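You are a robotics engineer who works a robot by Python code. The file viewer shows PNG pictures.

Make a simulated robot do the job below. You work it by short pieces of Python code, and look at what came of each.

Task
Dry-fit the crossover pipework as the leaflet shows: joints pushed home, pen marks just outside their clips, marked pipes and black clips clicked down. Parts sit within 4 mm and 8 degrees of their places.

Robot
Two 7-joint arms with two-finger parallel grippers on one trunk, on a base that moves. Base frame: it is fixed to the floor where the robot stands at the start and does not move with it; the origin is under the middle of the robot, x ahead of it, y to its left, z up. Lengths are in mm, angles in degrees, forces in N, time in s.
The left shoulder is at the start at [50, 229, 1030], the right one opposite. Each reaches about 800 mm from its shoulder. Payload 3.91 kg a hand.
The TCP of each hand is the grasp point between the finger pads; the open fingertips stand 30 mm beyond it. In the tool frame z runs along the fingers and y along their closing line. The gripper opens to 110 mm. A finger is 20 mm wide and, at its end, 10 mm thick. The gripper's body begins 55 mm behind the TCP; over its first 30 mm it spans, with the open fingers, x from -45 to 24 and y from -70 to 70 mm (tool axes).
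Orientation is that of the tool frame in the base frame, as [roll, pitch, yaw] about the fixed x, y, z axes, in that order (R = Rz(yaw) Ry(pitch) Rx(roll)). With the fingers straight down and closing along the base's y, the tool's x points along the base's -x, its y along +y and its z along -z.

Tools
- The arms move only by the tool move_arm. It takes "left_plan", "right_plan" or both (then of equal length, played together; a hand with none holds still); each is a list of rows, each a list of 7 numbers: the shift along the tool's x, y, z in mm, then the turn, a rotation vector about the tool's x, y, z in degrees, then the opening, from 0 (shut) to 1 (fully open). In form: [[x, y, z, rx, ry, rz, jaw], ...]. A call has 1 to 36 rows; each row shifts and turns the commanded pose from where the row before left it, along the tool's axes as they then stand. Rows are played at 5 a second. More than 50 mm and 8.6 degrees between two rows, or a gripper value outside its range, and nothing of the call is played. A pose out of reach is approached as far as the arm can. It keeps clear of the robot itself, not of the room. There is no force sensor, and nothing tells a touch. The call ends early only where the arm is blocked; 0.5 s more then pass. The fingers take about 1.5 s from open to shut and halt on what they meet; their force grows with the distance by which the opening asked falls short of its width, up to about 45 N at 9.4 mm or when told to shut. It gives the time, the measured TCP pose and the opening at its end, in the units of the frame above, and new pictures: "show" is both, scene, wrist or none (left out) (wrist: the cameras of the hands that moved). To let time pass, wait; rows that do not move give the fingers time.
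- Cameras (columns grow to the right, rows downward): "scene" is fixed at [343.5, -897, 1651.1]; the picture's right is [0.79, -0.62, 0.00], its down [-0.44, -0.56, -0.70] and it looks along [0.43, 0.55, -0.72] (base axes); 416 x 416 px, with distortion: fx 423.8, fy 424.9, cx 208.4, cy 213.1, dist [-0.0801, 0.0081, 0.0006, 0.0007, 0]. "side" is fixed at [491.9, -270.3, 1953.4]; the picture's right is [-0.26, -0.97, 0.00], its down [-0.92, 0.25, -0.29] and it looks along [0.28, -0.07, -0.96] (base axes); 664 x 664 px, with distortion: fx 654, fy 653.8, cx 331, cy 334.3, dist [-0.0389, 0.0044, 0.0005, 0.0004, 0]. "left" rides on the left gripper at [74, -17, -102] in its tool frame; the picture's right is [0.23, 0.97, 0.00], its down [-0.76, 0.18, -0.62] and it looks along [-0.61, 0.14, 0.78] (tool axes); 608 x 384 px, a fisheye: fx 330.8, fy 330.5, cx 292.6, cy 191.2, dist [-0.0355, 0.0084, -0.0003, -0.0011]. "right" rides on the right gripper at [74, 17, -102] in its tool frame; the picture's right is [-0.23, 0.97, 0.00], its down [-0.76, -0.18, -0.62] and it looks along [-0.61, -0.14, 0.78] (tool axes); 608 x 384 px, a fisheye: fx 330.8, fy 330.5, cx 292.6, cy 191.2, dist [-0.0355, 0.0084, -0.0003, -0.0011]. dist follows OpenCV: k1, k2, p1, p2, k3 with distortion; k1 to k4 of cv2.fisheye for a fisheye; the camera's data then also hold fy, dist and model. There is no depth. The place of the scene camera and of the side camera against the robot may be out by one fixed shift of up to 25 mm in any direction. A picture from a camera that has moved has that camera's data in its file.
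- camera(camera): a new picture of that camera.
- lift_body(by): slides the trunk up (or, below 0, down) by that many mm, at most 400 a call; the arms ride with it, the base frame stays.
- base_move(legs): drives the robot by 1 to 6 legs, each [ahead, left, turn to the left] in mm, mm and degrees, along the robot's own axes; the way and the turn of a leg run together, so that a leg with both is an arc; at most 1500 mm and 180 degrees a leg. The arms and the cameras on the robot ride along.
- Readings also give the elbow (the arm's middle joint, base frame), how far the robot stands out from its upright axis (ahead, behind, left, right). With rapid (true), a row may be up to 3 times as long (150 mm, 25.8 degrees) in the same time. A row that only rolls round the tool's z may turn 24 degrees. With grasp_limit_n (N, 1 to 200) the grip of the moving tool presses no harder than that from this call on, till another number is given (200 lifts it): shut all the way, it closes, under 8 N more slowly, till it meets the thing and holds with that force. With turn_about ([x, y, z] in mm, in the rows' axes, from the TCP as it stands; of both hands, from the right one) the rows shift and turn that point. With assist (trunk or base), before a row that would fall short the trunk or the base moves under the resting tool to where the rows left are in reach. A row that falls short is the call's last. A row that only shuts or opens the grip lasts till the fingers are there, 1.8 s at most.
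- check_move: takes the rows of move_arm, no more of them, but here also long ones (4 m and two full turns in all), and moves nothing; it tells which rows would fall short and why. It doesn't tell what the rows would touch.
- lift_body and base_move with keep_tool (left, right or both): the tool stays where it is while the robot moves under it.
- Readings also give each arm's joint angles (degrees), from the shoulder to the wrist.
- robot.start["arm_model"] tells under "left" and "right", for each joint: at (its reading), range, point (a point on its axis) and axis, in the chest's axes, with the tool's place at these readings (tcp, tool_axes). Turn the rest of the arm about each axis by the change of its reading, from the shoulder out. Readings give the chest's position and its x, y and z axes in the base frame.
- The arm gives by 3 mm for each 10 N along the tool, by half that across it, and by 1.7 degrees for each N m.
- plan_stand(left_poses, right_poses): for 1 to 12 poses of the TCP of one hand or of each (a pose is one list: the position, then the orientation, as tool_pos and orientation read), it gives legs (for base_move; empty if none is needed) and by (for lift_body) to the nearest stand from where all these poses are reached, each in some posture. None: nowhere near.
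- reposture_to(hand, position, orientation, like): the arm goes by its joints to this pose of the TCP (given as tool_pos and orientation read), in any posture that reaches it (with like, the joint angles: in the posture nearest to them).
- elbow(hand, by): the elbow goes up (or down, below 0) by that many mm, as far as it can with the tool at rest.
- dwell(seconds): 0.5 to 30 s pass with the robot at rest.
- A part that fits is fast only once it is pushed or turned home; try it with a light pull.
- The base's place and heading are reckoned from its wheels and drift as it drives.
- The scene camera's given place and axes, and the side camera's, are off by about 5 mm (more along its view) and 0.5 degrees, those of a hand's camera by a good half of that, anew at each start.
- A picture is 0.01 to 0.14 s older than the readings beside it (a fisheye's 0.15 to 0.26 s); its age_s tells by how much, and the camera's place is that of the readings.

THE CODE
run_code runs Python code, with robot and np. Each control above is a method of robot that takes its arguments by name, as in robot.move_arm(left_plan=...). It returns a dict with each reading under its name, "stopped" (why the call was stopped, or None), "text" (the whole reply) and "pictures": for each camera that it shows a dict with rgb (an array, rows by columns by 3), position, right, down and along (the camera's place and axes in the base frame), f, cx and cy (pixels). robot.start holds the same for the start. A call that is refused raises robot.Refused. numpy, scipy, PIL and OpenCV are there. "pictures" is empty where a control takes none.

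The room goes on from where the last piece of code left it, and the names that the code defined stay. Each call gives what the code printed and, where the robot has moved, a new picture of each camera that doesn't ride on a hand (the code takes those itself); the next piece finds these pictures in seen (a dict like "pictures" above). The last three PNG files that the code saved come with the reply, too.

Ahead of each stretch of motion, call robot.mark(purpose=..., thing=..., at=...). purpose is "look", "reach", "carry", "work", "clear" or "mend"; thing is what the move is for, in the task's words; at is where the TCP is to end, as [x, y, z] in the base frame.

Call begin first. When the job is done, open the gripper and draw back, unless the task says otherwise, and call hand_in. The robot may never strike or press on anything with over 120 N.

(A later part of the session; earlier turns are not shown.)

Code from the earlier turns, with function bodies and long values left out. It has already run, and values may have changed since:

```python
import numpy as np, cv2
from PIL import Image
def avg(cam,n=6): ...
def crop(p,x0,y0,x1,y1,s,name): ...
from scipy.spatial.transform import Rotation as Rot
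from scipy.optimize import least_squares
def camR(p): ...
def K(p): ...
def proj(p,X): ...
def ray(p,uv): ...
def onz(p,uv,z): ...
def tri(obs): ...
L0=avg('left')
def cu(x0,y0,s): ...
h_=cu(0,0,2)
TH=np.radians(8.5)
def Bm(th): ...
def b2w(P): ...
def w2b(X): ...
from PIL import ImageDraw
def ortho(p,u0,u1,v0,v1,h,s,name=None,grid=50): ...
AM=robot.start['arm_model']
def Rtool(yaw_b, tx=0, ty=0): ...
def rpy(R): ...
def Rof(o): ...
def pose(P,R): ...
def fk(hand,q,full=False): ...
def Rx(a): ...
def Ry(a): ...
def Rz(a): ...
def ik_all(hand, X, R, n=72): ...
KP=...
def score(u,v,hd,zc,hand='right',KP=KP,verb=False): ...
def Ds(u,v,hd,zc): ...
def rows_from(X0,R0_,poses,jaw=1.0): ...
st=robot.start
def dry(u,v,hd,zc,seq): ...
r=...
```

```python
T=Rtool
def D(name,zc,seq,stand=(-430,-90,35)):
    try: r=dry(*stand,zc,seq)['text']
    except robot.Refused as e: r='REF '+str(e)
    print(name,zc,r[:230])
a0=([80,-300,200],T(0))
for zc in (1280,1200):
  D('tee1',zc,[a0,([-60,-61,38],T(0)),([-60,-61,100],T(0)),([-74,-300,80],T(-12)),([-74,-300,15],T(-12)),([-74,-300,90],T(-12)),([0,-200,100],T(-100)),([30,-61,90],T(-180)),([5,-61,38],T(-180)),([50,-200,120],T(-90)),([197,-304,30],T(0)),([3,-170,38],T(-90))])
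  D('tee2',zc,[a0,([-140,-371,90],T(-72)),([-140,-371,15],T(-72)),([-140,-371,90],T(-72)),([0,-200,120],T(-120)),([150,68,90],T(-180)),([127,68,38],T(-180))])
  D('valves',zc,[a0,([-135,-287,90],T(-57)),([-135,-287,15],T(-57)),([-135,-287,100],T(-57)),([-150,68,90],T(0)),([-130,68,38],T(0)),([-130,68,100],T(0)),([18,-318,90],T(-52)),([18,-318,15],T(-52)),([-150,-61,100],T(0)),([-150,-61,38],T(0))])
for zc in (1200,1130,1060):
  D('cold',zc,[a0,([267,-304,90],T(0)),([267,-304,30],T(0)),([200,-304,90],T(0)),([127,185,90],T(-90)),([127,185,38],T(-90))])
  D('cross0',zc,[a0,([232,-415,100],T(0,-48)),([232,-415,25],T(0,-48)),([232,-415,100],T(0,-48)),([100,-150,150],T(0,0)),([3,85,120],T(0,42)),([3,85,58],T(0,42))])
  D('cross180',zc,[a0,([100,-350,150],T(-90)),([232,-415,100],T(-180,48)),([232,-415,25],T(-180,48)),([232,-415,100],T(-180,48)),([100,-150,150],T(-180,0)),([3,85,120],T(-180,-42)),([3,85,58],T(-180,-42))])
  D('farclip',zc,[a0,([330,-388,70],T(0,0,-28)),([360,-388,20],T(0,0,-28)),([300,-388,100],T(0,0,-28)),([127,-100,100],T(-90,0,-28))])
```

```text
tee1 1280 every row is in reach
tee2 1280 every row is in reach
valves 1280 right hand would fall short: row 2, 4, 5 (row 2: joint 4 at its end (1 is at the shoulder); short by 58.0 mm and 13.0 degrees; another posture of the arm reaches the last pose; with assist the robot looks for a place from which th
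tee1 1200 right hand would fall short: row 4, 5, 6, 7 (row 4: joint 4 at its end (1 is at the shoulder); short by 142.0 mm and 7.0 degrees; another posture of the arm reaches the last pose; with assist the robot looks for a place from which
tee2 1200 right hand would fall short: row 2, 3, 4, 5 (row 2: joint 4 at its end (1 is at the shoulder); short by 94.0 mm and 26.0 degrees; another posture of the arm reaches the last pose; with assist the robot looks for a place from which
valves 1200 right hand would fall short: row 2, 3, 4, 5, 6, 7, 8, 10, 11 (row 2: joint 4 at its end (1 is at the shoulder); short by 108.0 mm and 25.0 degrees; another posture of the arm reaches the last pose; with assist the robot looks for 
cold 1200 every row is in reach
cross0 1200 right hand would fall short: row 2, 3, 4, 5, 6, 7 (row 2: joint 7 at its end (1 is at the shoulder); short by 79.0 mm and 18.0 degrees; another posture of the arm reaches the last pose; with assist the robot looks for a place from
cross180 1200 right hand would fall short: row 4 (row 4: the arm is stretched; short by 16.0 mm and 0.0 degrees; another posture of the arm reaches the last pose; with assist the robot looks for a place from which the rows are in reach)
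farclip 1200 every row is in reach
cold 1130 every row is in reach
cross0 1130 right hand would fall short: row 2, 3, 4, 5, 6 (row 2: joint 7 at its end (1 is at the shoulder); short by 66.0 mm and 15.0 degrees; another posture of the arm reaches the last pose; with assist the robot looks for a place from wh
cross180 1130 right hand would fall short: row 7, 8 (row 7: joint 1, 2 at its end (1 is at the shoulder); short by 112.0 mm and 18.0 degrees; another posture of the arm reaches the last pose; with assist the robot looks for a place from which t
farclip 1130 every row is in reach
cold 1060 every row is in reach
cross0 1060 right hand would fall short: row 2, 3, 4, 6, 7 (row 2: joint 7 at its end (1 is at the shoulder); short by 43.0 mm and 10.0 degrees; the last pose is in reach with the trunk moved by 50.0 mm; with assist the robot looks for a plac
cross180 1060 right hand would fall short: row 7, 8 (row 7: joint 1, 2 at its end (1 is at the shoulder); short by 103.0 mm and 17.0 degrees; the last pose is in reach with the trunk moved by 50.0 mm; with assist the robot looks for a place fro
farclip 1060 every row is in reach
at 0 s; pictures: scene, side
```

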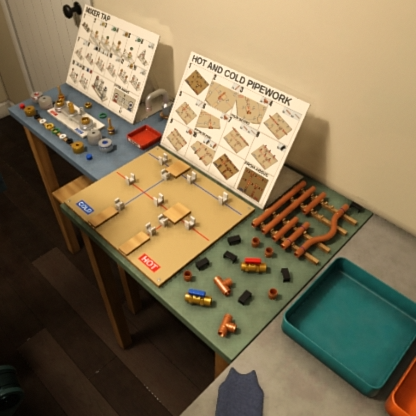

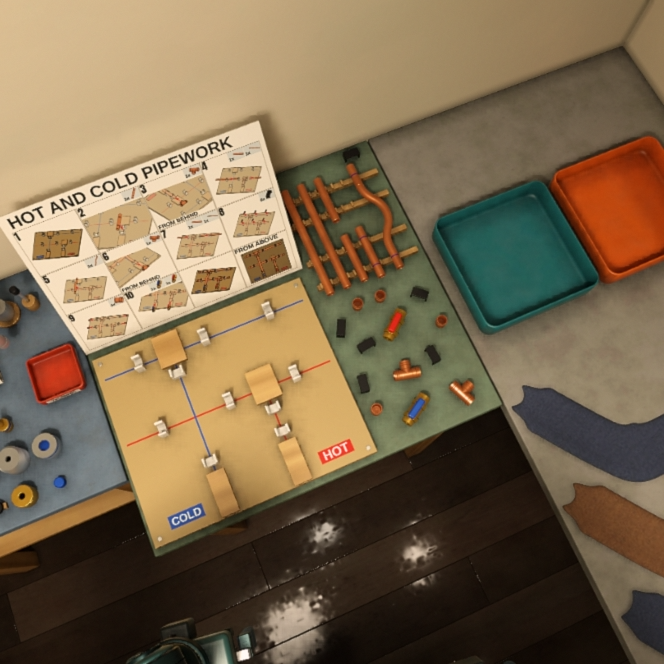

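```python
def stand_for(rs,hd):
    c,s=np.cos(np.radians(hd)),np.sin(np.radians(hd)); return (rs[0]-(50*c+229*s),rs[1]-(50*s-229*c),hd)
def D(name,zc,seq,stand):
    try: r=dry(*stand,zc,seq)['text']
    except robot.Refused as e: r='REF '+str(e)
    print('  ',name,zc,r.replace('right hand would fall short','').split('; another')[0][:140])
for rs,hd in [((-262,-245),45),((-262,-245),55),((-250,-235),50)]:
  sd=stand_for(rs,hd); print(np.round(sd))
  zc=1280
  D('tee1',zc,[a0,([-60,-61,38],T(0)),([-60,-61,100],T(0)),([-74,-300,80],T(-12)),([-74,-300,15],T(-12)),([-74,-300,90],T(-12)),([0,-200,100],T(-100)),([30,-61,90],T(-180)),([5,-61,38],T(-180)),([50,-200,120],T(-90)),([197,-304,30],T(0)),([3,-170,38],T(-90))],sd)
  D('tee2',zc,[a0,([-140,-371,90],T(-72)),([-140,-371,15],T(-72)),([-140,-371,90],T(-72)),([0,-200,120],T(-120)),([150,68,90],T(-180)),([127,68,38],T(-180))],sd)
  for zc in (1170,1120):
    D('cross180',zc,[a0,([100,-350,150],T(-90)),([232,-415,100],T(-180,48)),([232,-415,25],T(-180,48)),([232,-415,100],T(-180,48)),([100,-150,150],T(-180,0)),([3,85,100],T(-180,-42)),([3,85,58],T(-180,-42))],sd)
    D('cross0',zc,[a0,([232,-415,100],T(0,-48)),([232,-415,25],T(0,-48)),([232,-415,100],T(0,-48)),([100,-150,150],T(0,0)),([3,85,100],T(0,42)),([3,85,58],T(0,42))],sd)
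```

```text
[-459. -118.   45.]
   tee1 1280 every row is in reach
   tee2 1280 every row is in reach
   cross180 1170 : row 7, 8 (row 7: joint 1, 2 at its end (1 is at the shoulder); short by 92.0 mm and 15.0 degrees
   cross0 1170 : row 2, 3, 4, 5 (row 2: joint 7 at its end (1 is at the shoulder); short by 54.0 mm and 12.0 degrees
   cross180 1120 : row 7, 8 (row 7: joint 1, 2 at its end (1 is at the shoulder); short by 78.0 mm and 13.0 degrees
   cross0 1120 : row 2, 3, 4 (row 2: joint 7 at its end (1 is at the shoulder); short by 42.0 mm and 9.0 degrees
[-478. -155.   55.]
   tee1 1280 every row is in reach
   tee2 1280 : row 3 (row 3: joint 3, 5 at its end (1 is at the shoulder); short by 14.0 mm and 0.0 degrees
   cross180 1170 : row 4 (row 4: the arm is stretched; short by 6.0 mm and 0.0 degrees
   cross0 1170 : row 2, 3, 4, 5 (row 2: joint 7 at its end (1 is at the shoulder); short by 54.0 mm and 12.0 degrees
   cross180 1120 : row 7, 8 (row 7: joint 1, 2 at its end (1 is at the shoulder); short by 46.0 mm and 7.0 degrees
   cross0 1120 : row 2, 3, 4 (row 2: joint 7 at its end (1 is at the shoulder); short by 36.0 mm and 8.0 degrees
[-458. -126.   50.]
   tee1 1280 every row is in reach
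   tee2 1280 : row 3 (row 3: joint 3, 5 at its end (1 is at the shoulder); short by 14.0 mm and 0.0 degrees
   cross180 1170 every row is in reach
   cross0 1170 : row 2, 3, 4, 5 (row 2: joint 7 at its end (1 is at the shoulder); short by 54.0 mm and 12.0 degrees
   cross180 1120 : row 7, 8 (row 7: joint 1, 2 at its end (1 is at the shoulder); short by 56.0 mm and 9.0 degrees
   cross0 1120 : row 2, 3, 4 (row 2: joint 7 at its end (1 is at the shoulder); short by 36.0 mm and 8.0 degrees
at 0 s; pictures: scene, side
```

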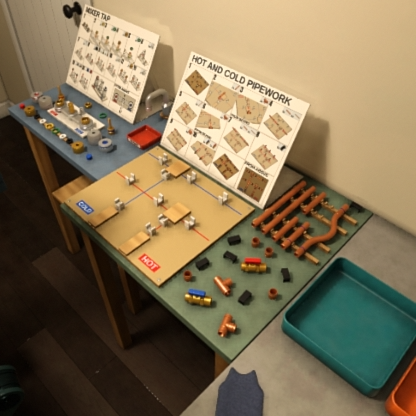

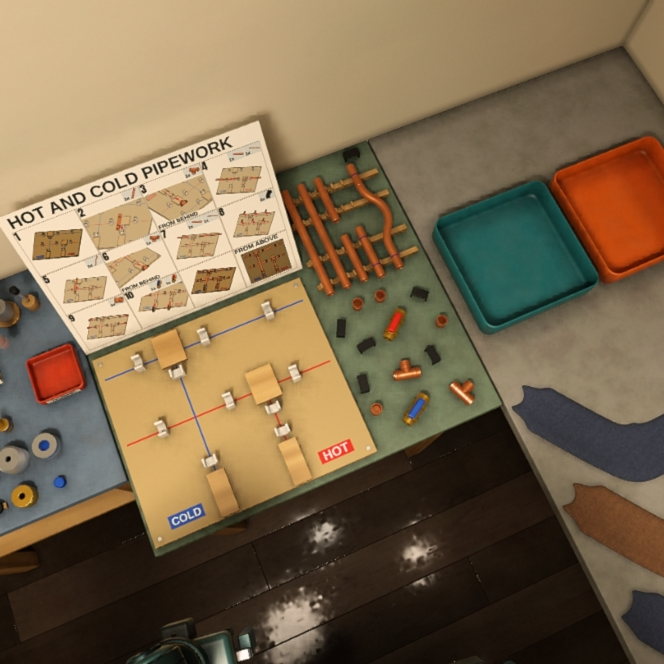

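```python
KP2={'mk':([168,-336,30],T(0)),'mk_pl':([-60,-61,38],T(0)),'tee1':([-74,-300,15],T(-12)),'tee1hi':([-74,-300,75],T(-12)),'tee1b':([-74,-300,15],T(168)),'tee2':([-140,-371,15],T(108)),'tee2hi':([-140,-371,75],T(108)),'teeH':([20,-61,38],T(0)),'teeC':([150,68,40],T(0)),
'hotR':([3,-170,40],T(90)),'hotL':([3,70,40],T(90)),'shortfar':([267,-304,30],T(0)),'coldL':([127,180,40],T(90)),
'cross':([232,-415,25],T(0,-48)),'cross_pl':([3,85,60],T(0,42)),'farclip':([360,-388,20],T(0,0,-28)),
'capL':([127,175,40],T(90,0,-40)),'capLh':([3,175,40],T(90,0,-40)),'capR':([3,-165,40],T(90,0,40)),'capR2':([127,-165,40],T(90,0,40)),'valve':([-135,-287,20],T(-57)),'valve_pl':([-140,-61,40],T(0)),'valve_pl2':([-140,68,40],T(0)),'clipN':([-58,-222,30],T(90))}
def nat(sd,zc,P,R,n=48):
    u,v,hd=sd; Rc=Bm(TH+np.radians(hd)); C=b2w([u,v,0]); C[2]=zc
    s=ik_all('right',Rc.T@(b2w(P)-C),Rc.T@R,n); rng=np.array(AM['right']['range']); out=[]
    for q,e,m in s:
        if q[1]<88 and q[5]<0 and e[2]+zc>965 and (e[1]<-200 or e[0]>250) and q[2]<60:
            mm=np.minimum(q-rng[:,0],rng[:,1]-q); mm[3]=99; out.append((mm.min(),q,e))
    return max(out,key=lambda a:a[0]) if out else None
for sd in [(-400,-75,27),(-430,-90,35),(-450,-115,43)]:
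    print(sd)
    for k,(P,R) in KP2.items():
        print('  %-9s'%k,end='')
        for zc in (1150,1280):
            b=nat(sd,zc,P,R); print(' | %-52s'%('-' if b is None else '%3d %s'%(b[0],b[1].round().astype(int))),end='')
        print()
```

```text
42  141   32 -100 -104]            
  teeH      |  38 [  88   48 -105  119   81  -77   99]             |  43 [ 62  44 -97 106  62 -71  95]                   
  teeC      |  39 [  91   21 -108   70   97  -74   75]             |  39 [ 66  16 -87  55  73 -74  68]                   
  hotR      |  38 [  87   72 -106  133   76  -77    0]             |  48 [ 56  64 -95 119  57 -67  -1]                   
  hotL      |  38 [  88   23 -103  100   86  -77   14]             |  43 [  69   20 -102   88   70  -71   10]            
  shortfar  |  40 [  89   64 -107   68   97  -73   30]             |  52 [ 64  55 -91  51  93 -63  23]                   
  coldL     |  21 [ 82  -1 -93  42  87 -82 -19]                    | -                                                   
  cross     |  26 [ 39  70 -45  37 131 -89 -20]                    | -                                                   
  cross_pl  |  12 [  97  -11 -127   61  117 -103   90]             |   9 [  71  -14 -117   40   91 -104   85]            
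  farclip   |  64 [ 68  68 -82  58  80 -48  21]                    |  74 [ 52  52 -73  32  86 -36   6]                   
  capL      |  48 [ 77  25 -93  76  92 -40 -17]                    |  40 [ 61  18 -88  58  92 -33 -35]                   
  capLh     |  49 [ 71  27 -90 101  61 -46  16]                    |  45 [ 54  22 -88  85  53 -36   6]                   
  capR      |  15 [  97   38 -125  116   92  -99   14]             |  20 [  78   32 -126  100   79  -90   13]            
  capR2     |  18 [ 100   35 -129   92   91  -96  -10]             |  23 [  76   32 -118   76   76  -92  -11]            
  valve     | -                                                    |  22 [-44  74 -19 136  28 -62 143]                   
  valve_pl  |  35 [  89   34 -111  141   72  -77  137]             |  37 [  60   36 -109  126   47  -78  127]            
  valve_pl2 |  35 [  89   12 -105  117   81  -77  133]             |  35 [  65   13 -106  105   60  -77  126]            
  clipN     | -                                                    |  49 [ 46  74 -97 129  46 -63   4]                   
(-430, -90, 35)
  mk        |  33 [-21  81  13  94  81 -82  37]                    |  59 [ 41  80 -75  81  87 -55  36]                   
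  mk_pl     |  38 [  88   54 -107  132   76  -77  114]             |  42 [ 58  51 -98 118  55 -72 110]                   
  tee1      | -                                                    |  23 [-42  20  23 127  30 -91  43]                   
  tee1hi    | -                                                    |  18 [-46  29  27 137  39 -96  52]                   
  tee1b     | -                                                    |  23 [ -42   20   23  127   30  -91 -137]            
  tee2      | -                                                    |  18 [ -47   -4   43  130   27  -90 -107]            
  tee2hi    | -                                                    |  15 [ -49   -2   48  140   34 -100 -104]            
  teeH      |  38 [  87   58 -104  118   81  -77   97]             |  45 [  66   52 -101  106   66  -66   96]            
  teeC      |  39 [  91   30 -108   70   97  -74   74]             |  47 [ 72  24 -99  55  85 -67  68]                   
  hotR      |  38 [  83   81 -102  132   76  -77   -3]             |  48 [ 40  72 -78 118  58 -67  -3]                   
  hotL      |  38 [  88   33 -102  101   85  -77   13]             |  44 [ 67  29 -98  89  70 -71   9]                   
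  shortfar  |  41 [  87   72 -105   65   97  -73   27]             |  52 [ 57  61 -84  48  94 -63  21]                   
  coldL     |  31 [ 82   8 -92  43  87 -82 -20]                    | -                                                   
  cross     |  24 [ 31  74 -44  29 139 -91 -24]                    | -                                                   
  cross_pl  |  12 [  97   -1 -128   63  116 -102   89]             |  16 [  77   -7 -128   42  104  -98   84]            
  farclip   |  67 [ 58  74 -71  54  82 -48  18]                    |  77 [ 44  54 -56  25  85 -37  -1]                   
  capL      |  56 [ 70  34 -82  76  87 -44 -19]                    |  48 [ 63  26 -92  58 101 -30 -37]                   
  capLh     |  58 [ 69  36 -86 101  62 -45  15]                    |  52 [ 56  30 -90  85  55 -32  10]                   
  capR      |  15 [  98   47 -126  116   91 -100   13]             |  23 [  77   41 -123  100   78  -91   12]            
  capR2     |  16 [ 101   44 -131   91   90  -96  -11]             |  23 [  74   40 -115   75   76  -92  -13]            
  valve     | -                                                    |  20 [-45   0  25 136  17 -93  75]                   
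  valve_pl  |  35 [  89   44 -111  142   72  -77  135]             |  37 [  55   45 -102  127   47  -78  125]            
  valve_pl2 |  38 [  89   22 -105  118   81  -77  132]             |  38 [  63   22 -102  106   59  -77  125]            
  clipN     | -                                                    |  52 [ 10  79 -59 128  47 -62   1]                   
(-450, -115, 43)
  mk        |  25 [-40  72  38  94  76 -87  36]                    |  61 [ 21  86 -61  81  92 -50  36]                   
  mk_pl     |  38 [  87   63 -107  132   76  -77  114]             |  42 [ 52  57 -91 118  55 -72 110]                   
  tee1      | -                                                    |  22 [-44  15  29 127  30 -91  42]                   
  tee1hi    | -                                                    |  17 [-49  23  33 137  39 -96  51]                   
  tee1b     | -                                                    |  22 [ -44   15   29  127   30  -91 -138]            
  tee2      | -                                                    |  14 [ -51   -5   44  130   30  -87 -101]            
  tee2hi    | -                                                    |  14 [ -48   -8   54  140   34 -100 -104]            
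  teeH      |  38 [  86   66 -103  119   81  -77   97]             |  49 [ 61  59 -95 106  66 -66  96]                   
  teeC      |  38 [  91   38 -108   70   97  -74   74]             |  48 [ 70  32 -96  55  85 -67  68]                   
  hotR      |  31 [-11  82  -5 132  74 -84  -4]                    |  53 [ 40  78 -81 118  60 -61   1]                   
  hotL      |  38 [  87   41 -102  101   85  -77   13]             |  44 [ 65  37 -94  89  70 -71   9]                   
  shortfar  |  41 [  85   80 -103   65   97  -73   27]             |  55 [ 55  68 -87  48 101 -60  20]                   
  coldL     |  38 [  87   15 -106   43  101  -77  -20]             | -                                                   
  cross     |  24 [  1  77 -12  29 138 -91 -24]                    | -                                                   
  cross_pl  |  12 [  97    7 -129   63  117 -102   90]             |  17 [  77    1 -126   43  104  -98   84]            
  farclip   |  66 [ 33  80 -46  54  82 -48  18]                    |  77 [ 35  60 -44  26  84 -37  -1]                   
  capL      |  64 [ 68  42 -78  76  87 -44 -19]                    |  55 [ 61  33 -87  58 100 -30 -37]                   
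  capLh     |  64 [ 66  43 -82 101  62 -45  15]                    |  59 [ 53  37 -85  85  55 -32  10]                   
  capR      |  15 [ 100   55 -128  116   91 -100   13]             |  24 [  75   49 -121  100   78  -91   12]            
  capR2     |  13 [ 103   52 -133   91   90  -96  -11]             |  24 [  78   46 -122   75   81  -87  -12]            
  valve     | -                                                    |  17 [-48   0  27 136  20 -91  81]                   
  valve_pl  |  36 [  88   53 -111  142   72  -77  135]             |  40 [  59   50 -106  127   49  -73  130]            
  valve_pl2 |  38 [  88   30 -105  118   81  -77  132]             |  41 [  68   28 -106  106   63  -72  128]            
  clipN     | -                                                    |  57 [ -9  83 -43 128  47 -58   7]
at 0 s; pictures: none, as the robot has not moved
```

```python
SD=(-430,-90,35)
Rc=Bm(TH+np.radians(SD[2])); Cc=b2w([SD[0],SD[1],0]); Cc[2]=1280
def Rdir(zdir,xhint):
    z=np.array(zdir,float); z/=np.linalg.norm(z); x=np.array(xhint,float); x-=z*(x@z); x/=np.linalg.norm(x)
    return Bm(TH)@np.stack([x,np.cross(z,x),z],1)
for P,az,dn,xh in [([-270,230,230],-38,8,[0,0,1]),([-270,230,230],-38,60,[0,0,-1]),([-250,250,250],-42,62,[0,0,-1]),([-250,250,230],-42,10,[0,0,1])]:
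    z=[np.cos(np.radians(az))*np.cos(np.radians(dn)),np.sin(np.radians(az))*np.cos(np.radians(dn)),-np.sin(np.radians(dn))]
    R=Rdir(z,xh); X=Rc.T@(b2w(P)-Cc); s=ik_all('left',X,Rc.T@R,36); s.sort(key=lambda a:np.abs(a[0]-AM['left']['at']).max()-a[2])
    print(P,az,dn,X)
    for a in s[:3]: print('   ',a[0].round(),a[1].round(),round(a[2]))
    cam=dict(L0); cam['position']=b2w(P)+R@[74,-17,-102]; cam['right']=R@[0.227,0.974,0]; cam['down']=R@[-0.761,0.177,-0.624]; cam['along']=R@[-0.608,0.142,0.781]
    print(proj(cam,b2w([[-170,200,0],[-170,-200,0],[170,-200,0],[170,200,0],[3,-61,17],[127,68,17]])).round().tolist())
```

```text
[-270, 230, 230] -38 8 [ 314.6  170.4 -215. ]
    [  53.   85.  -95.  127.   11.   30. -140.] [ 85. 536. -29.] 17
    [ -11.   80.  -27.  127.   -9.   30. -122.] [ 56. 533. -64.] 17
    [-13.   3.  25. 127. -87.  96. -64.] [   0.  253. -306.] 17
[[215.0, 256.0], [419.0, 163.0], [307.0, 69.0], [131.0, 100.0], [306.0, 112.0], [208.0, 88.0]]
[-270, 230, 230] -38 60 [ 314.6  170.4 -215. ]
    [ 127.   67. -144.  140.   88.  -38.   -8.] [165. 510.  66.] 3
    [ 106.   73. -121.  140.   86.  -47.   -8.] [153. 521.  20.] 4
    [-43. 121.  23. 140.  91. -28.  -7.] [177. 491. 109.] 4
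[[335.0, 22.0], [111.0, 106.0], [224.0, 184.0], [399.0, 166.0], [227.0, 148.0], [324.0, 171.0]]
[-250, 250, 250] -42 62 [ 342.5  175.3 -195. ]
    [ 110.   70. -118.  134.   97.  -52.  -18.] [169. 514.  32.] 10
    [-52. 116.  41. 134. 102. -43. -20.] [175. 502.  78.] 10
    [ 82.  72. -88. 134.  93. -61. -17.] [164. 518. -15.] 10
[[315.0, 11.0], [114.0, 111.0], [230.0, 188.0], [400.0, 160.0], [227.0, 148.0], [324.0, 168.0]]
[-250, 250, 230] -42 10 [ 342.5  175.3 -215. ]
    [  78.   81. -116.  121.    7.   34. -131.] [115. 532. -23.] 23
    [  25.   80.  -58.  121.  -11.   35. -115.] [ 88. 532. -59.] 23
    [  -1.   74.  -27.  121.  -27.   38. -101.] [ 65. 524. -96.] 23
[[235.0, 255.0], [420.0, 150.0], [303.0, 58.0], [130.0, 98.0], [309.0, 103.0], [208.0, 82.0]]
at 0 s; pictures: none, as the robot has not moved
```

```python
tgt=b2w([SD[0],SD[1],0])[:2]; phi=TH+np.radians(SD[2])
A=np.array([[np.sin(phi),-(1-np.cos(phi))],[1-np.cos(phi),np.sin(phi)]])/phi
leg=np.linalg.solve(A,tgt); print(tgt,leg,np.degrees(phi))
robot.mark(purpose='reach',thing='marked straight pipe',at=[float(a) for a in b2w([168,-336,30])])
r=robot.base_move(legs=[[float(leg[0]),float(leg[1]),float(np.degrees(phi))]]); print(r['text'])
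if not r['stopped']:
    r=robot.lift_body(by=245); print(r['text'])
```

```text
[ 330.  -312.6] [ 195.4 -422.7] 43.5
t: 4.3
left_tool_pos: [687.2, -92.0, 1096.7]
left_orientation: [179.9, 0.0, -135.9]
left_grip_width: 110.0
left_joint angles: [117.7, -4.7, -77.7, 63.7, -68.2, 109.9, -104.6]
left_elbow: [440.7, 39.8, 1179.1]
right_tool_pos: [808.8, -367.7, 1180.6]
right_orientation: [-179.9, 0.0, -136.0]
right_grip_width: 110.0
right_joint angles: [2.1, 127.9, 33.5, 93.7, -44.8, 115.2, -154.5]
right_elbow: [701.3, -611.0, 1228.3]
trunk travel left (down, up): [-250.0, 253.0]
robot x, y, heading: [337.3, -316.9, 44.1]
stands out: [453.0, 295.0, 295.0, 539.0]
chest position: [336.4, -315.4, 1028.7]
chest axes: [[0.7187, 0.6953, 0.0002], [-0.6953, 0.7187, -0.0001], [-0.0002, 0.0, 1.0]]
t: 7.7
left_tool_pos: [686.2, -91.9, 1340.0]
left_orientation: [179.9, 0.1, -135.9]
left_grip_width: 110.0
left_joint angles: [117.7, -4.7, -77.7, 63.9, -68.2, 109.8, -104.5]
left_elbow: [439.2, 40.4, 1419.8]
right_tool_pos: [809.5, -366.6, 1424.6]
right_orientation: [-179.9, 0.0, -136.0]
right_grip_width: 110.0
right_joint angles: [2.2, 127.8, 33.4, 93.9, -44.8, 115.1, -154.4]
right_elbow: [703.9, -610.7, 1473.5]
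trunk travel left (down, up): [-495.0, 8.0]
robot x, y, heading: [337.5, -317.0, 44.1]
stands out: [453.0, 295.0, 295.0, 539.0]
chest position: [336.5, -316.2, 1274.8]
chest axes: [[0.7186, 0.6954, 0.0001], [-0.6954, 0.7186, 0.0], [-0.0001, -0.0001, 1.0]]
at 8 s; pictures: scene, side
```

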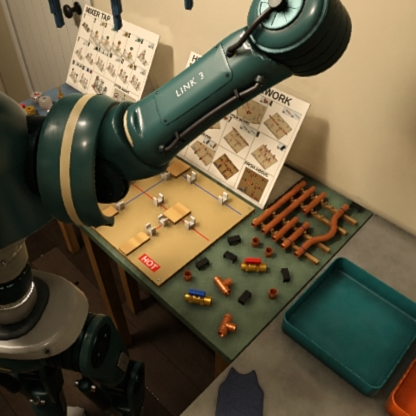

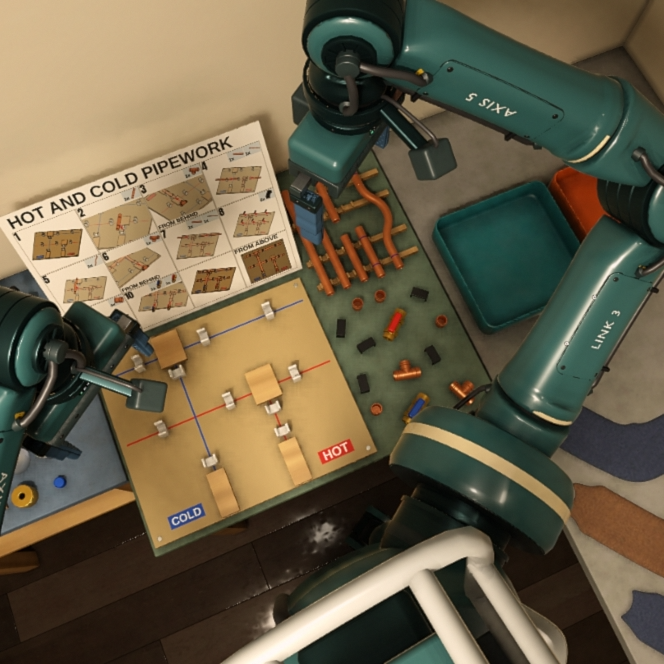

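```python
ST=r
PICS={}
def snap(name,cam='right',n=4):
    ims=[robot.camera(camera=cam)['pictures'][cam] for i in range(n)]
    p=dict(ims[-1]); p['rgb']=np.mean([i['rgb'].astype(float) for i in ims],0).round().astype(np.uint8)
    if cam in('right','left'): p['X']=np.array(ST[cam+'_tool_pos']); p['R']=Rof(ST[cam+'_orientation']); p['w']=ST[cam+'_grip_width']
    p['cam']=cam; PICS[name]=p; return p
R1=snap('R1'); L1=snap('L1','left'); S1=snap('S1','side')
crop(R1,0,0,608,384,2,'a.png'); crop(L1,0,0,608,384,2,'b.png'); crop(S1,260,0,500,260,4,'c.png')
print(R1['R'].T@(R1['position']-R1['X']), (camR(R1)@R1['R']).round(4).tolist())
print(ST['right_tool_pos'],ST['right_orientation'])
```

```text
[  74.1   16.6 -103. ] [[-0.2277, 0.9737, 0.0001], [-0.7625, -0.1782, -0.622], [-0.6056, -0.1417, 0.783]]
[809.5, -366.6, 1424.6] [-179.9, 0.0, -136.0]
at 8 s; pictures: a.png, b.png, c.png
```

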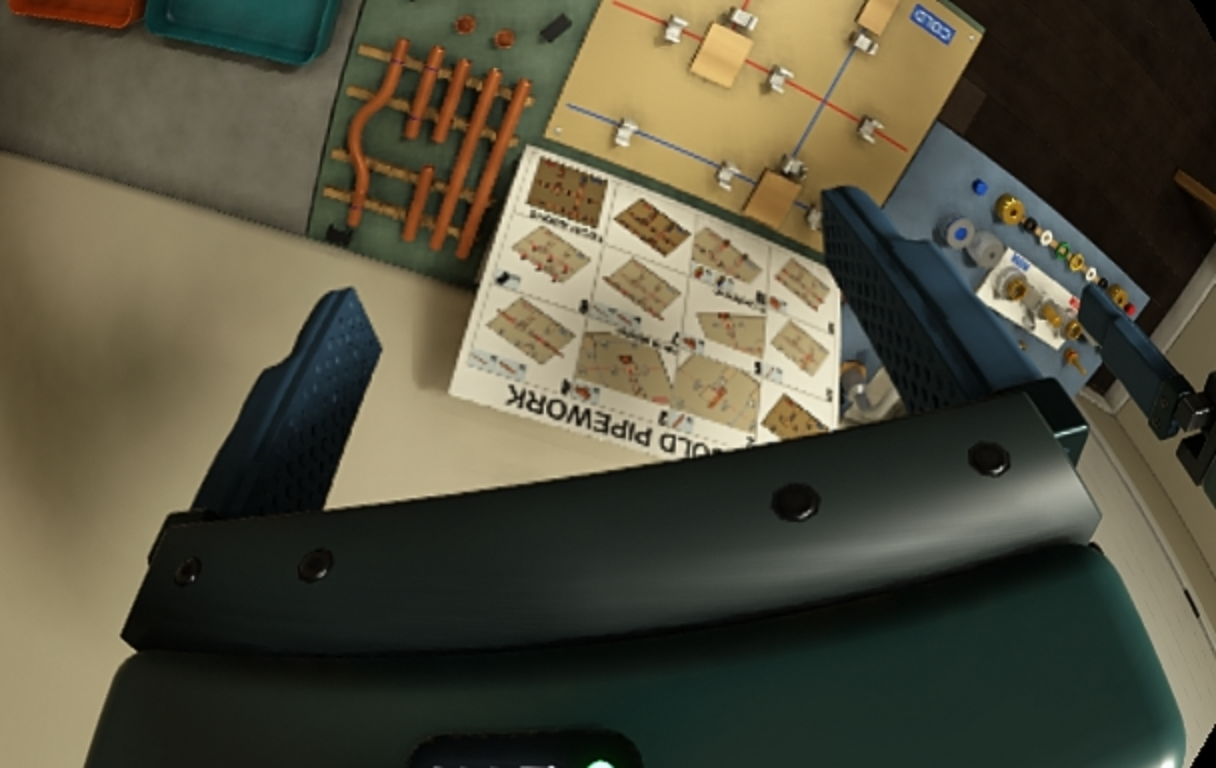

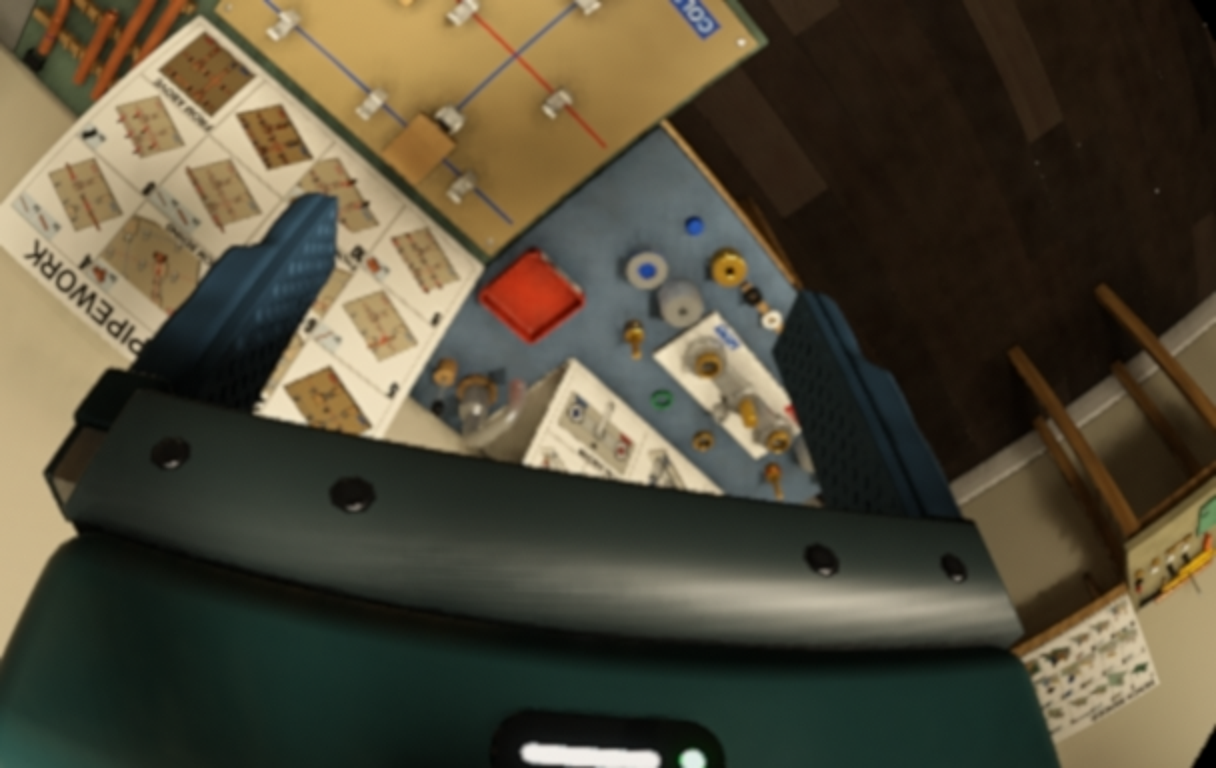

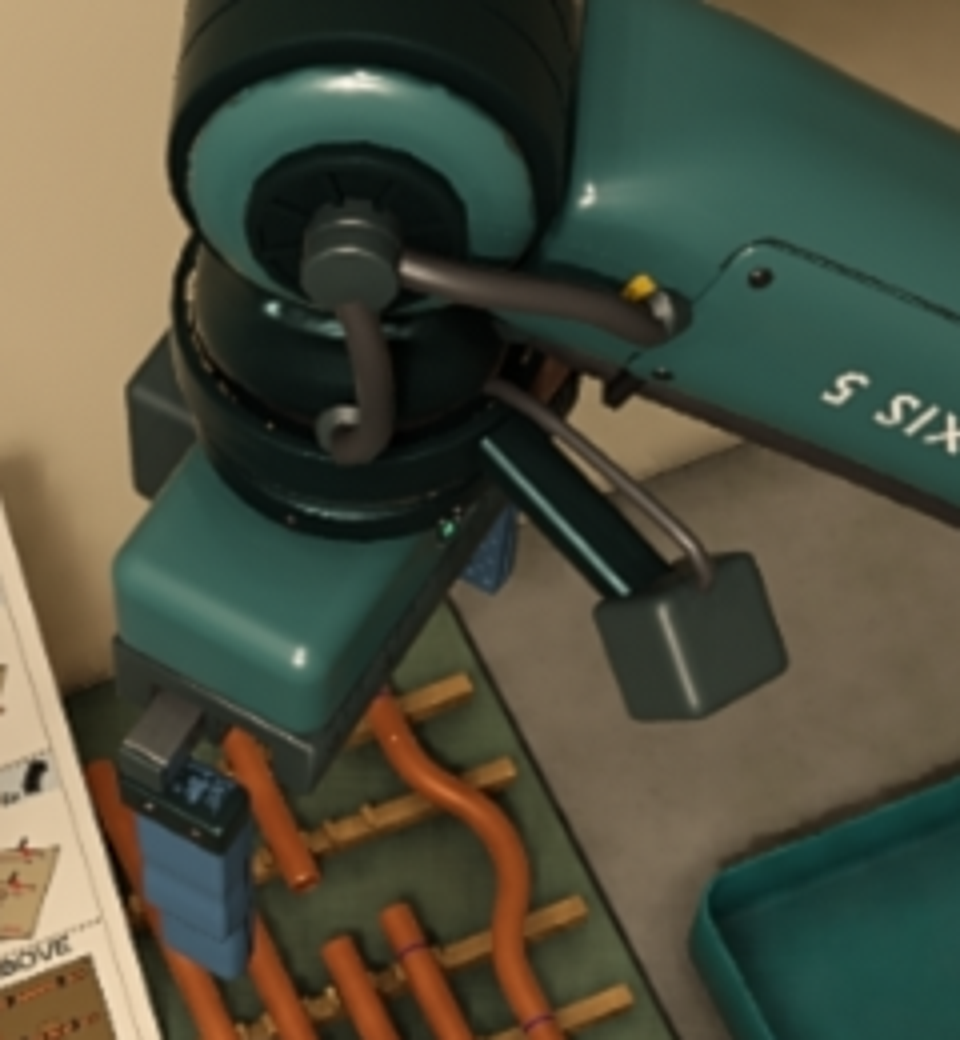

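```python
from scipy.ndimage import map_coordinates, gaussian_filter1d
# board frame: origin on the hot main line, middle of the board, on its top face
O=b2w([2.7,3.5,0]); O_side=O.copy(); TH_side=TH
M=dict(uc=124.3,vc=64.6,vh=-64.6,le=188.8)
def segs(M):
    s=[]
    for a,b in [(-186,-135),(-112,-12),(12,36),(93,112),(135,186)]: s.append(('b','uc',0,a,b))
    for a,b in [(-186,-135),(-112,-93),(-36,-12),(12,58),(71,112),(135,186)]: s.append(('r','u0',0,a,b))
    for a,b in [(-70,-6),(6,72)]: s.append(('b','vc',1,a,b))
    s.append(('r','vh',1,-72,-53))
    return s
def val(M,k): return 0. if k=='u0' else M[k]
def overlay(p,name,s=2,extra=None,box=None):
    x0,y0,x1,y1=box or (0,0,p['rgb'].shape[1],p['rgb'].shape[0])
    im=Image.fromarray(p['rgb']).crop((x0,y0,x1,y1)).resize((int((x1-x0)*s),int((y1-y0)*s)),Image.BICUBIC); d=ImageDraw.Draw(im)
    for pl in (extra or []):
        uv=(proj(p,b2w(pl))+.5-[x0,y0])*s
        if len(uv)==1: d.ellipse([uv[0,0]-2,uv[0,1]-2,uv[0,0]+2,uv[0,1]+2],outline=(0,255,0))
        else: d.line([tuple(a) for a in uv],fill=(0,255,0))
    im.save(name); return im
# manual first fit from screws and line ends
obsR=[([-188.8*0+124.3,-188.8,0],(567,104)),([0,-188.8,0],(613,2)),([0,188.8,0],(906,150)),([155.3,-187.8,0],(559,130)),([-166,187.8,0],(971,37)),([0,64.6,0],(826,101))]
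obsL=[([124.3,188.8,0],(512,223)),([0,188.8,0],(606,148)),([155.3,187.8,0],(491,242)),([-166,187.8,0],(741,42)),([0,64.6,0],(515,53)),([155.3,-187.8,0],(230,7))]
for p,ob in ((R1,obsR),(L1,obsL)):
    def f(x): return np.concatenate([proj(p,np.array(P)@Bm(np.radians(x[3])).T+x[:3])[0]-h_(*uv) for P,uv in ob])
    s=least_squares(f,list(O)+[8.5]); print(s.x,O,s.fun.round(1))
    if p is R1: xr=s.x
```

```text
[ 754.6 -165.8  830.4    8.7] [ 744.2 -156.1  835. ] [ 0.5  0.3  0.2 -0.3  0.6 -0.  -0.4 -0.   0.   0.1 -0.8 -0. ]
[ 766.6 -164.   831.     8.7] [ 744.2 -156.1  835. ] [ 0.2  0.3 -0.3 -0.8 -0.2 -0.4  0.1  0.   0.5  0.9 -0.4 -0.1]
at 8 s; pictures: none, as the robot has not moved
```

```python
O=np.array([757.,-165.5,831.]); TH=np.radians(8.7)
def chest(): return np.array(ST['chest position']), np.array(ST['chest axes']).T
def iks(hand,P,R,n=72):
    C,Rc=chest(); return ik_all(hand,Rc.T@(b2w(P)-C),Rc.T@R,n)
az,dn=-42,12
RL=Rdir([np.cos(np.radians(az))*np.cos(np.radians(dn)),np.sin(np.radians(az))*np.cos(np.radians(dn)),-np.sin(np.radians(dn))],[0,0,1]); PL=[-258,255,235]
s=iks('left',PL,RL); s.sort(key=lambda a:np.abs(a[0]-[50,75,-85,121,0,34,-120]).max()); print(s[0]); qL=s[0][0]
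PR=[150,-335,130]; s=iks('right',PR,T(0)); s.sort(key=lambda a:np.abs(a[0]-[50,62,-70,90,75,-70,30]).max()); print(s[0]); qR=s[0][0]
fl=lambda a:[float(x) for x in a]
robot.mark(purpose='clear',thing='idle left hand out of the work area',at=fl(b2w(PL)))
ST=robot.reposture_to(hand='left',position=fl(b2w(PL)),orientation=fl(rpy(RL)),like=fl(qL)); print(ST['text'])
robot.mark(purpose='reach',thing='marked straight pipe',at=fl(b2w([165,-339,30])))
ST=robot.reposture_to(hand='right',position=fl(b2w(PR)),orientation=fl(rpy(T(0))),like=fl(qR)); print(ST['text'])
R2=snap('R2'); L2=snap('L2','left')
crop(R2,0,0,608,384,2,'a.png'); crop(L2,0,0,608,384,2,'b.png')
```

```text
(array([  60.8,   82. ,  -94.8,  122.3,   -4.4,   32.7, -119.2]), array([104.2, 533.2, -32.3]), np.float64(21.732348893650055))
(array([ 16.4,  92.7, -41.9,  94.7,  90.6, -64.5,  38.6]), array([  64. , -539.3,    5.3]), np.float64(49.319438664989946))
t: 11.2
left_tool_pos: [463.7, 47.6, 1065.1]
left_orientation: [180.0, -78.0, -33.3]
left_grip_width: 110.0
left_joint angles: [56.6, 82.1, -90.2, 122.3, -5.7, 32.8, -117.9]
left_elbow: [40.1, 138.7, 1239.4]
right_tool_pos: [809.6, -366.5, 1425.0]
right_orientation: [-179.9, 0.0, -136.0]
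right_grip_width: 110.0
right_joint angles: [2.0, 128.0, 33.8, 93.4, -44.7, 115.4, -154.5]
right_elbow: [703.8, -610.2, 1472.6]
trunk travel left (down, up): [-495.0, 8.0]
robot x, y, heading: [337.5, -317.0, 44.1]
stands out: [415.0, 295.0, 596.0, 539.0]
chest position: [336.1, -315.7, 1272.9]
chest axes: [[0.7186, 0.6954, -0.0002], [-0.6954, 0.7186, 0.0], [0.0001, 0.0001, 1.0]]
t: 16.6
left_tool_pos: [463.7, 47.4, 1065.4]
left_orientation: [-179.6, -78.2, -33.7]
left_grip_width: 110.0
left_joint angles: [56.7, 82.1, -90.1, 122.4, -5.8, 32.9, -117.8]
left_elbow: [40.1, 138.7, 1239.4]
right_tool_pos: [956.0, -473.6, 961.3]
right_orientation: [179.9, 0.1, -171.1]
right_grip_width: 110.0
right_joint angles: [10.5, 93.4, -36.3, 94.9, 91.4, -63.9, 38.4]
right_elbow: [758.0, -656.7, 1284.9]
trunk travel left (down, up): [-495.0, 8.0]
robot x, y, heading: [337.5, -317.0, 44.1]
stands out: [415.0, 295.0, 596.0, 607.0]
chest position: [336.0, -315.8, 1272.4]
chest axes: [[0.7186, 0.6954, 0.0], [-0.6954, 0.7186, 0.0], [0.0, 0.0, 1.0]]
at 17 s; pictures: scene, side, a.png, b.png
```

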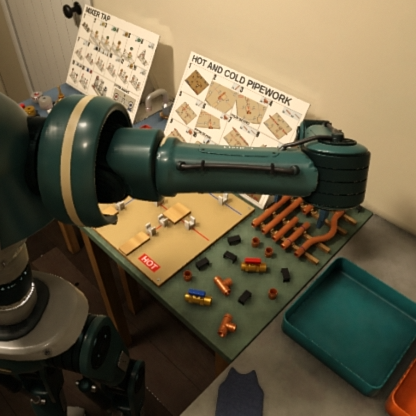

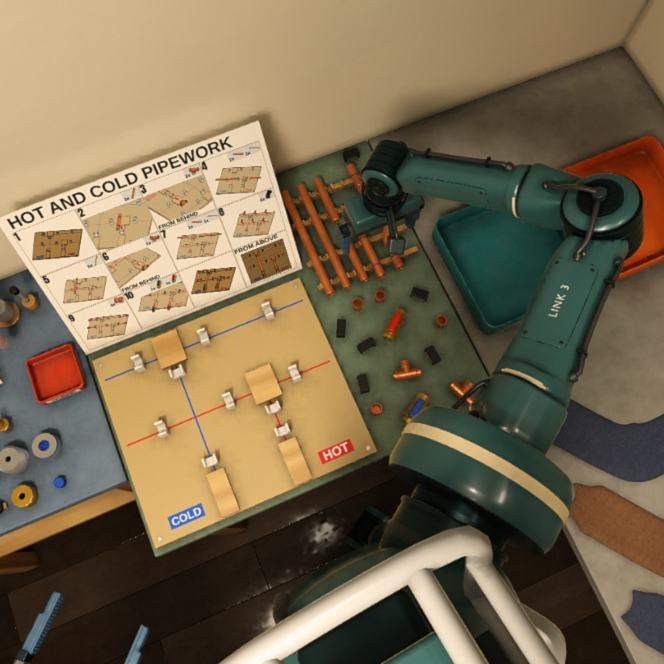

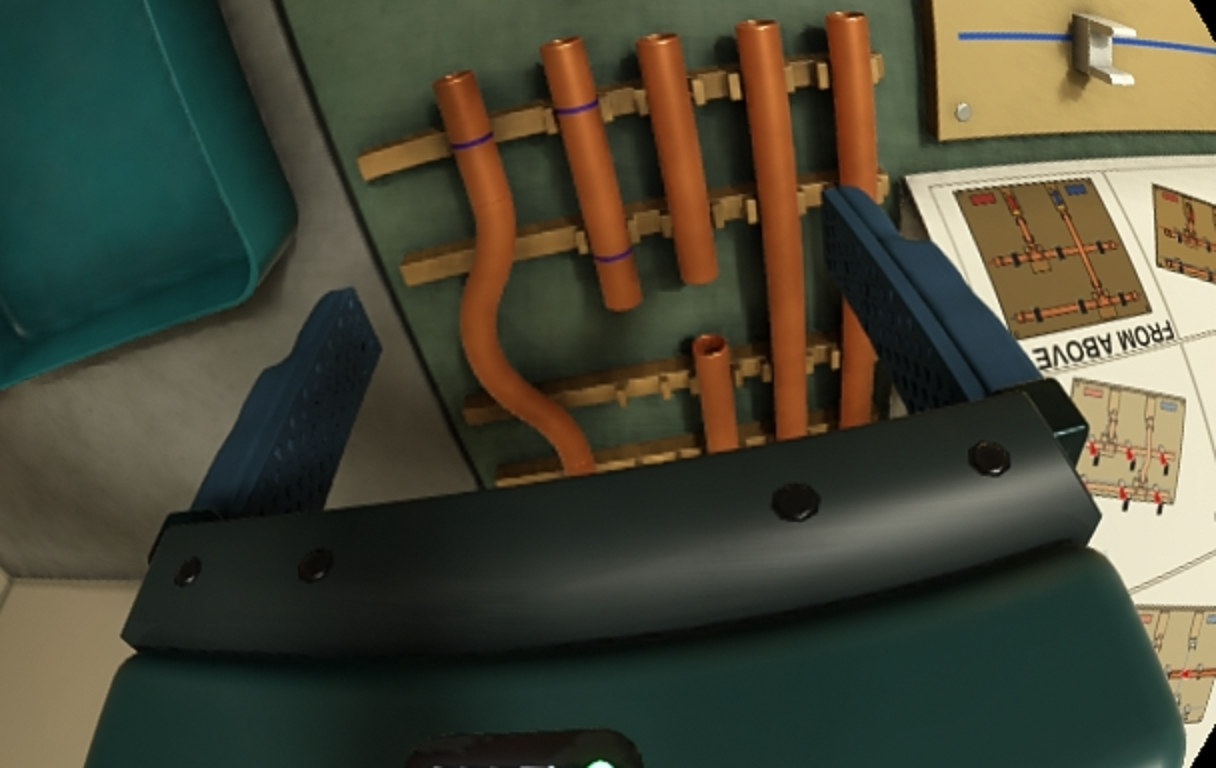

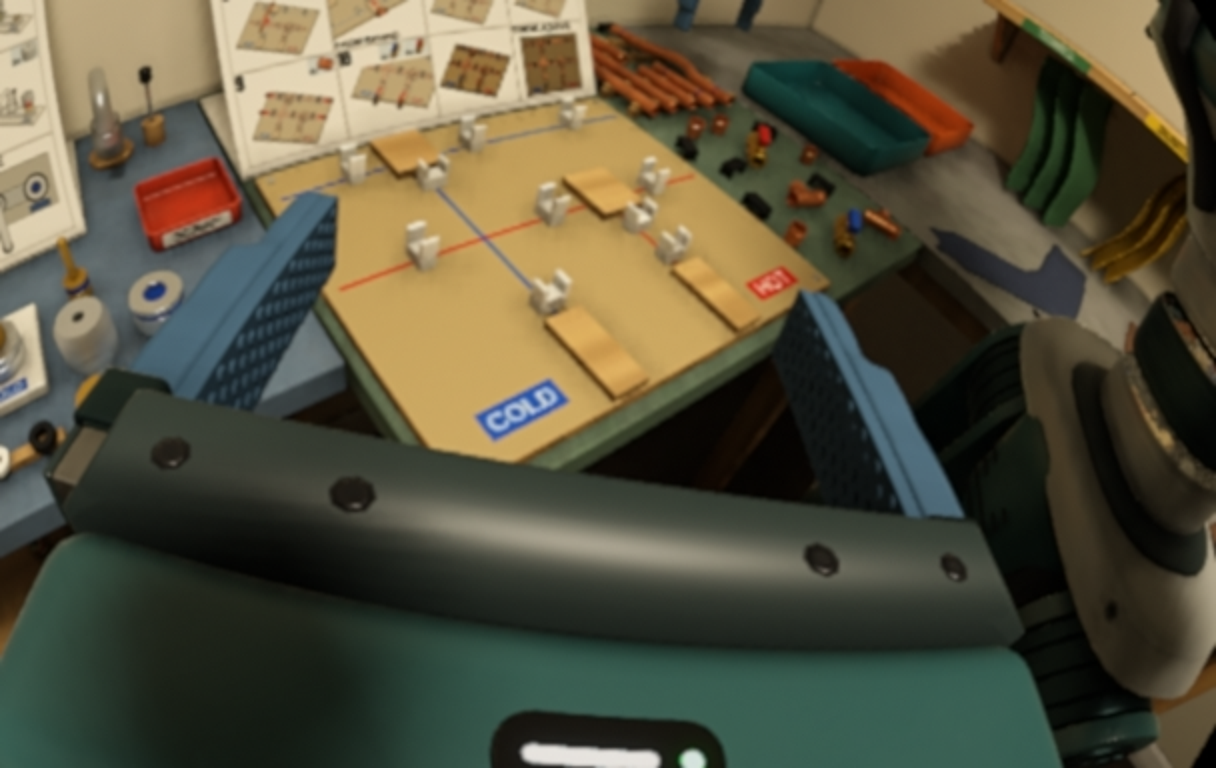

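```python
Image.fromarray(R2['rgb']).crop((460,80,608,270)).resize((148*7,190*7),Image.BICUBIC).rotate(180).save('a.png')
crop(R2,450,0,608,80,8,'b.png')
def toolpts(p,pts): return proj(p,np.array(pts)@p['R'].T+p['X'])
print((toolpts(R2,[[10,-55,30],[-10,-55,30],[10,55,30],[-10,55,30],[10,-65,30],[10,65,30]])+.5)*2)
im=np.clip(R2['rgb'].astype(float)*1.8,0,255).astype(np.uint8)
a=crop(im,90,130,210,270,5,'c.png'); b=crop(im,395,80,545,220,5,'c.png')
c=Image.new('RGB',(1350,700)); c.paste(a,(0,0)); c.paste(b,(600,0)); c.save('c.png')
```

```text
[[357.2 295.2]
 [387.8 359.1]
 [815.5 200. ]
 [819.9 275.3]
 [323.4 304.4]
 [856.  194.1]]
at 17 s; pictures: a.png, b.png, c.png
```

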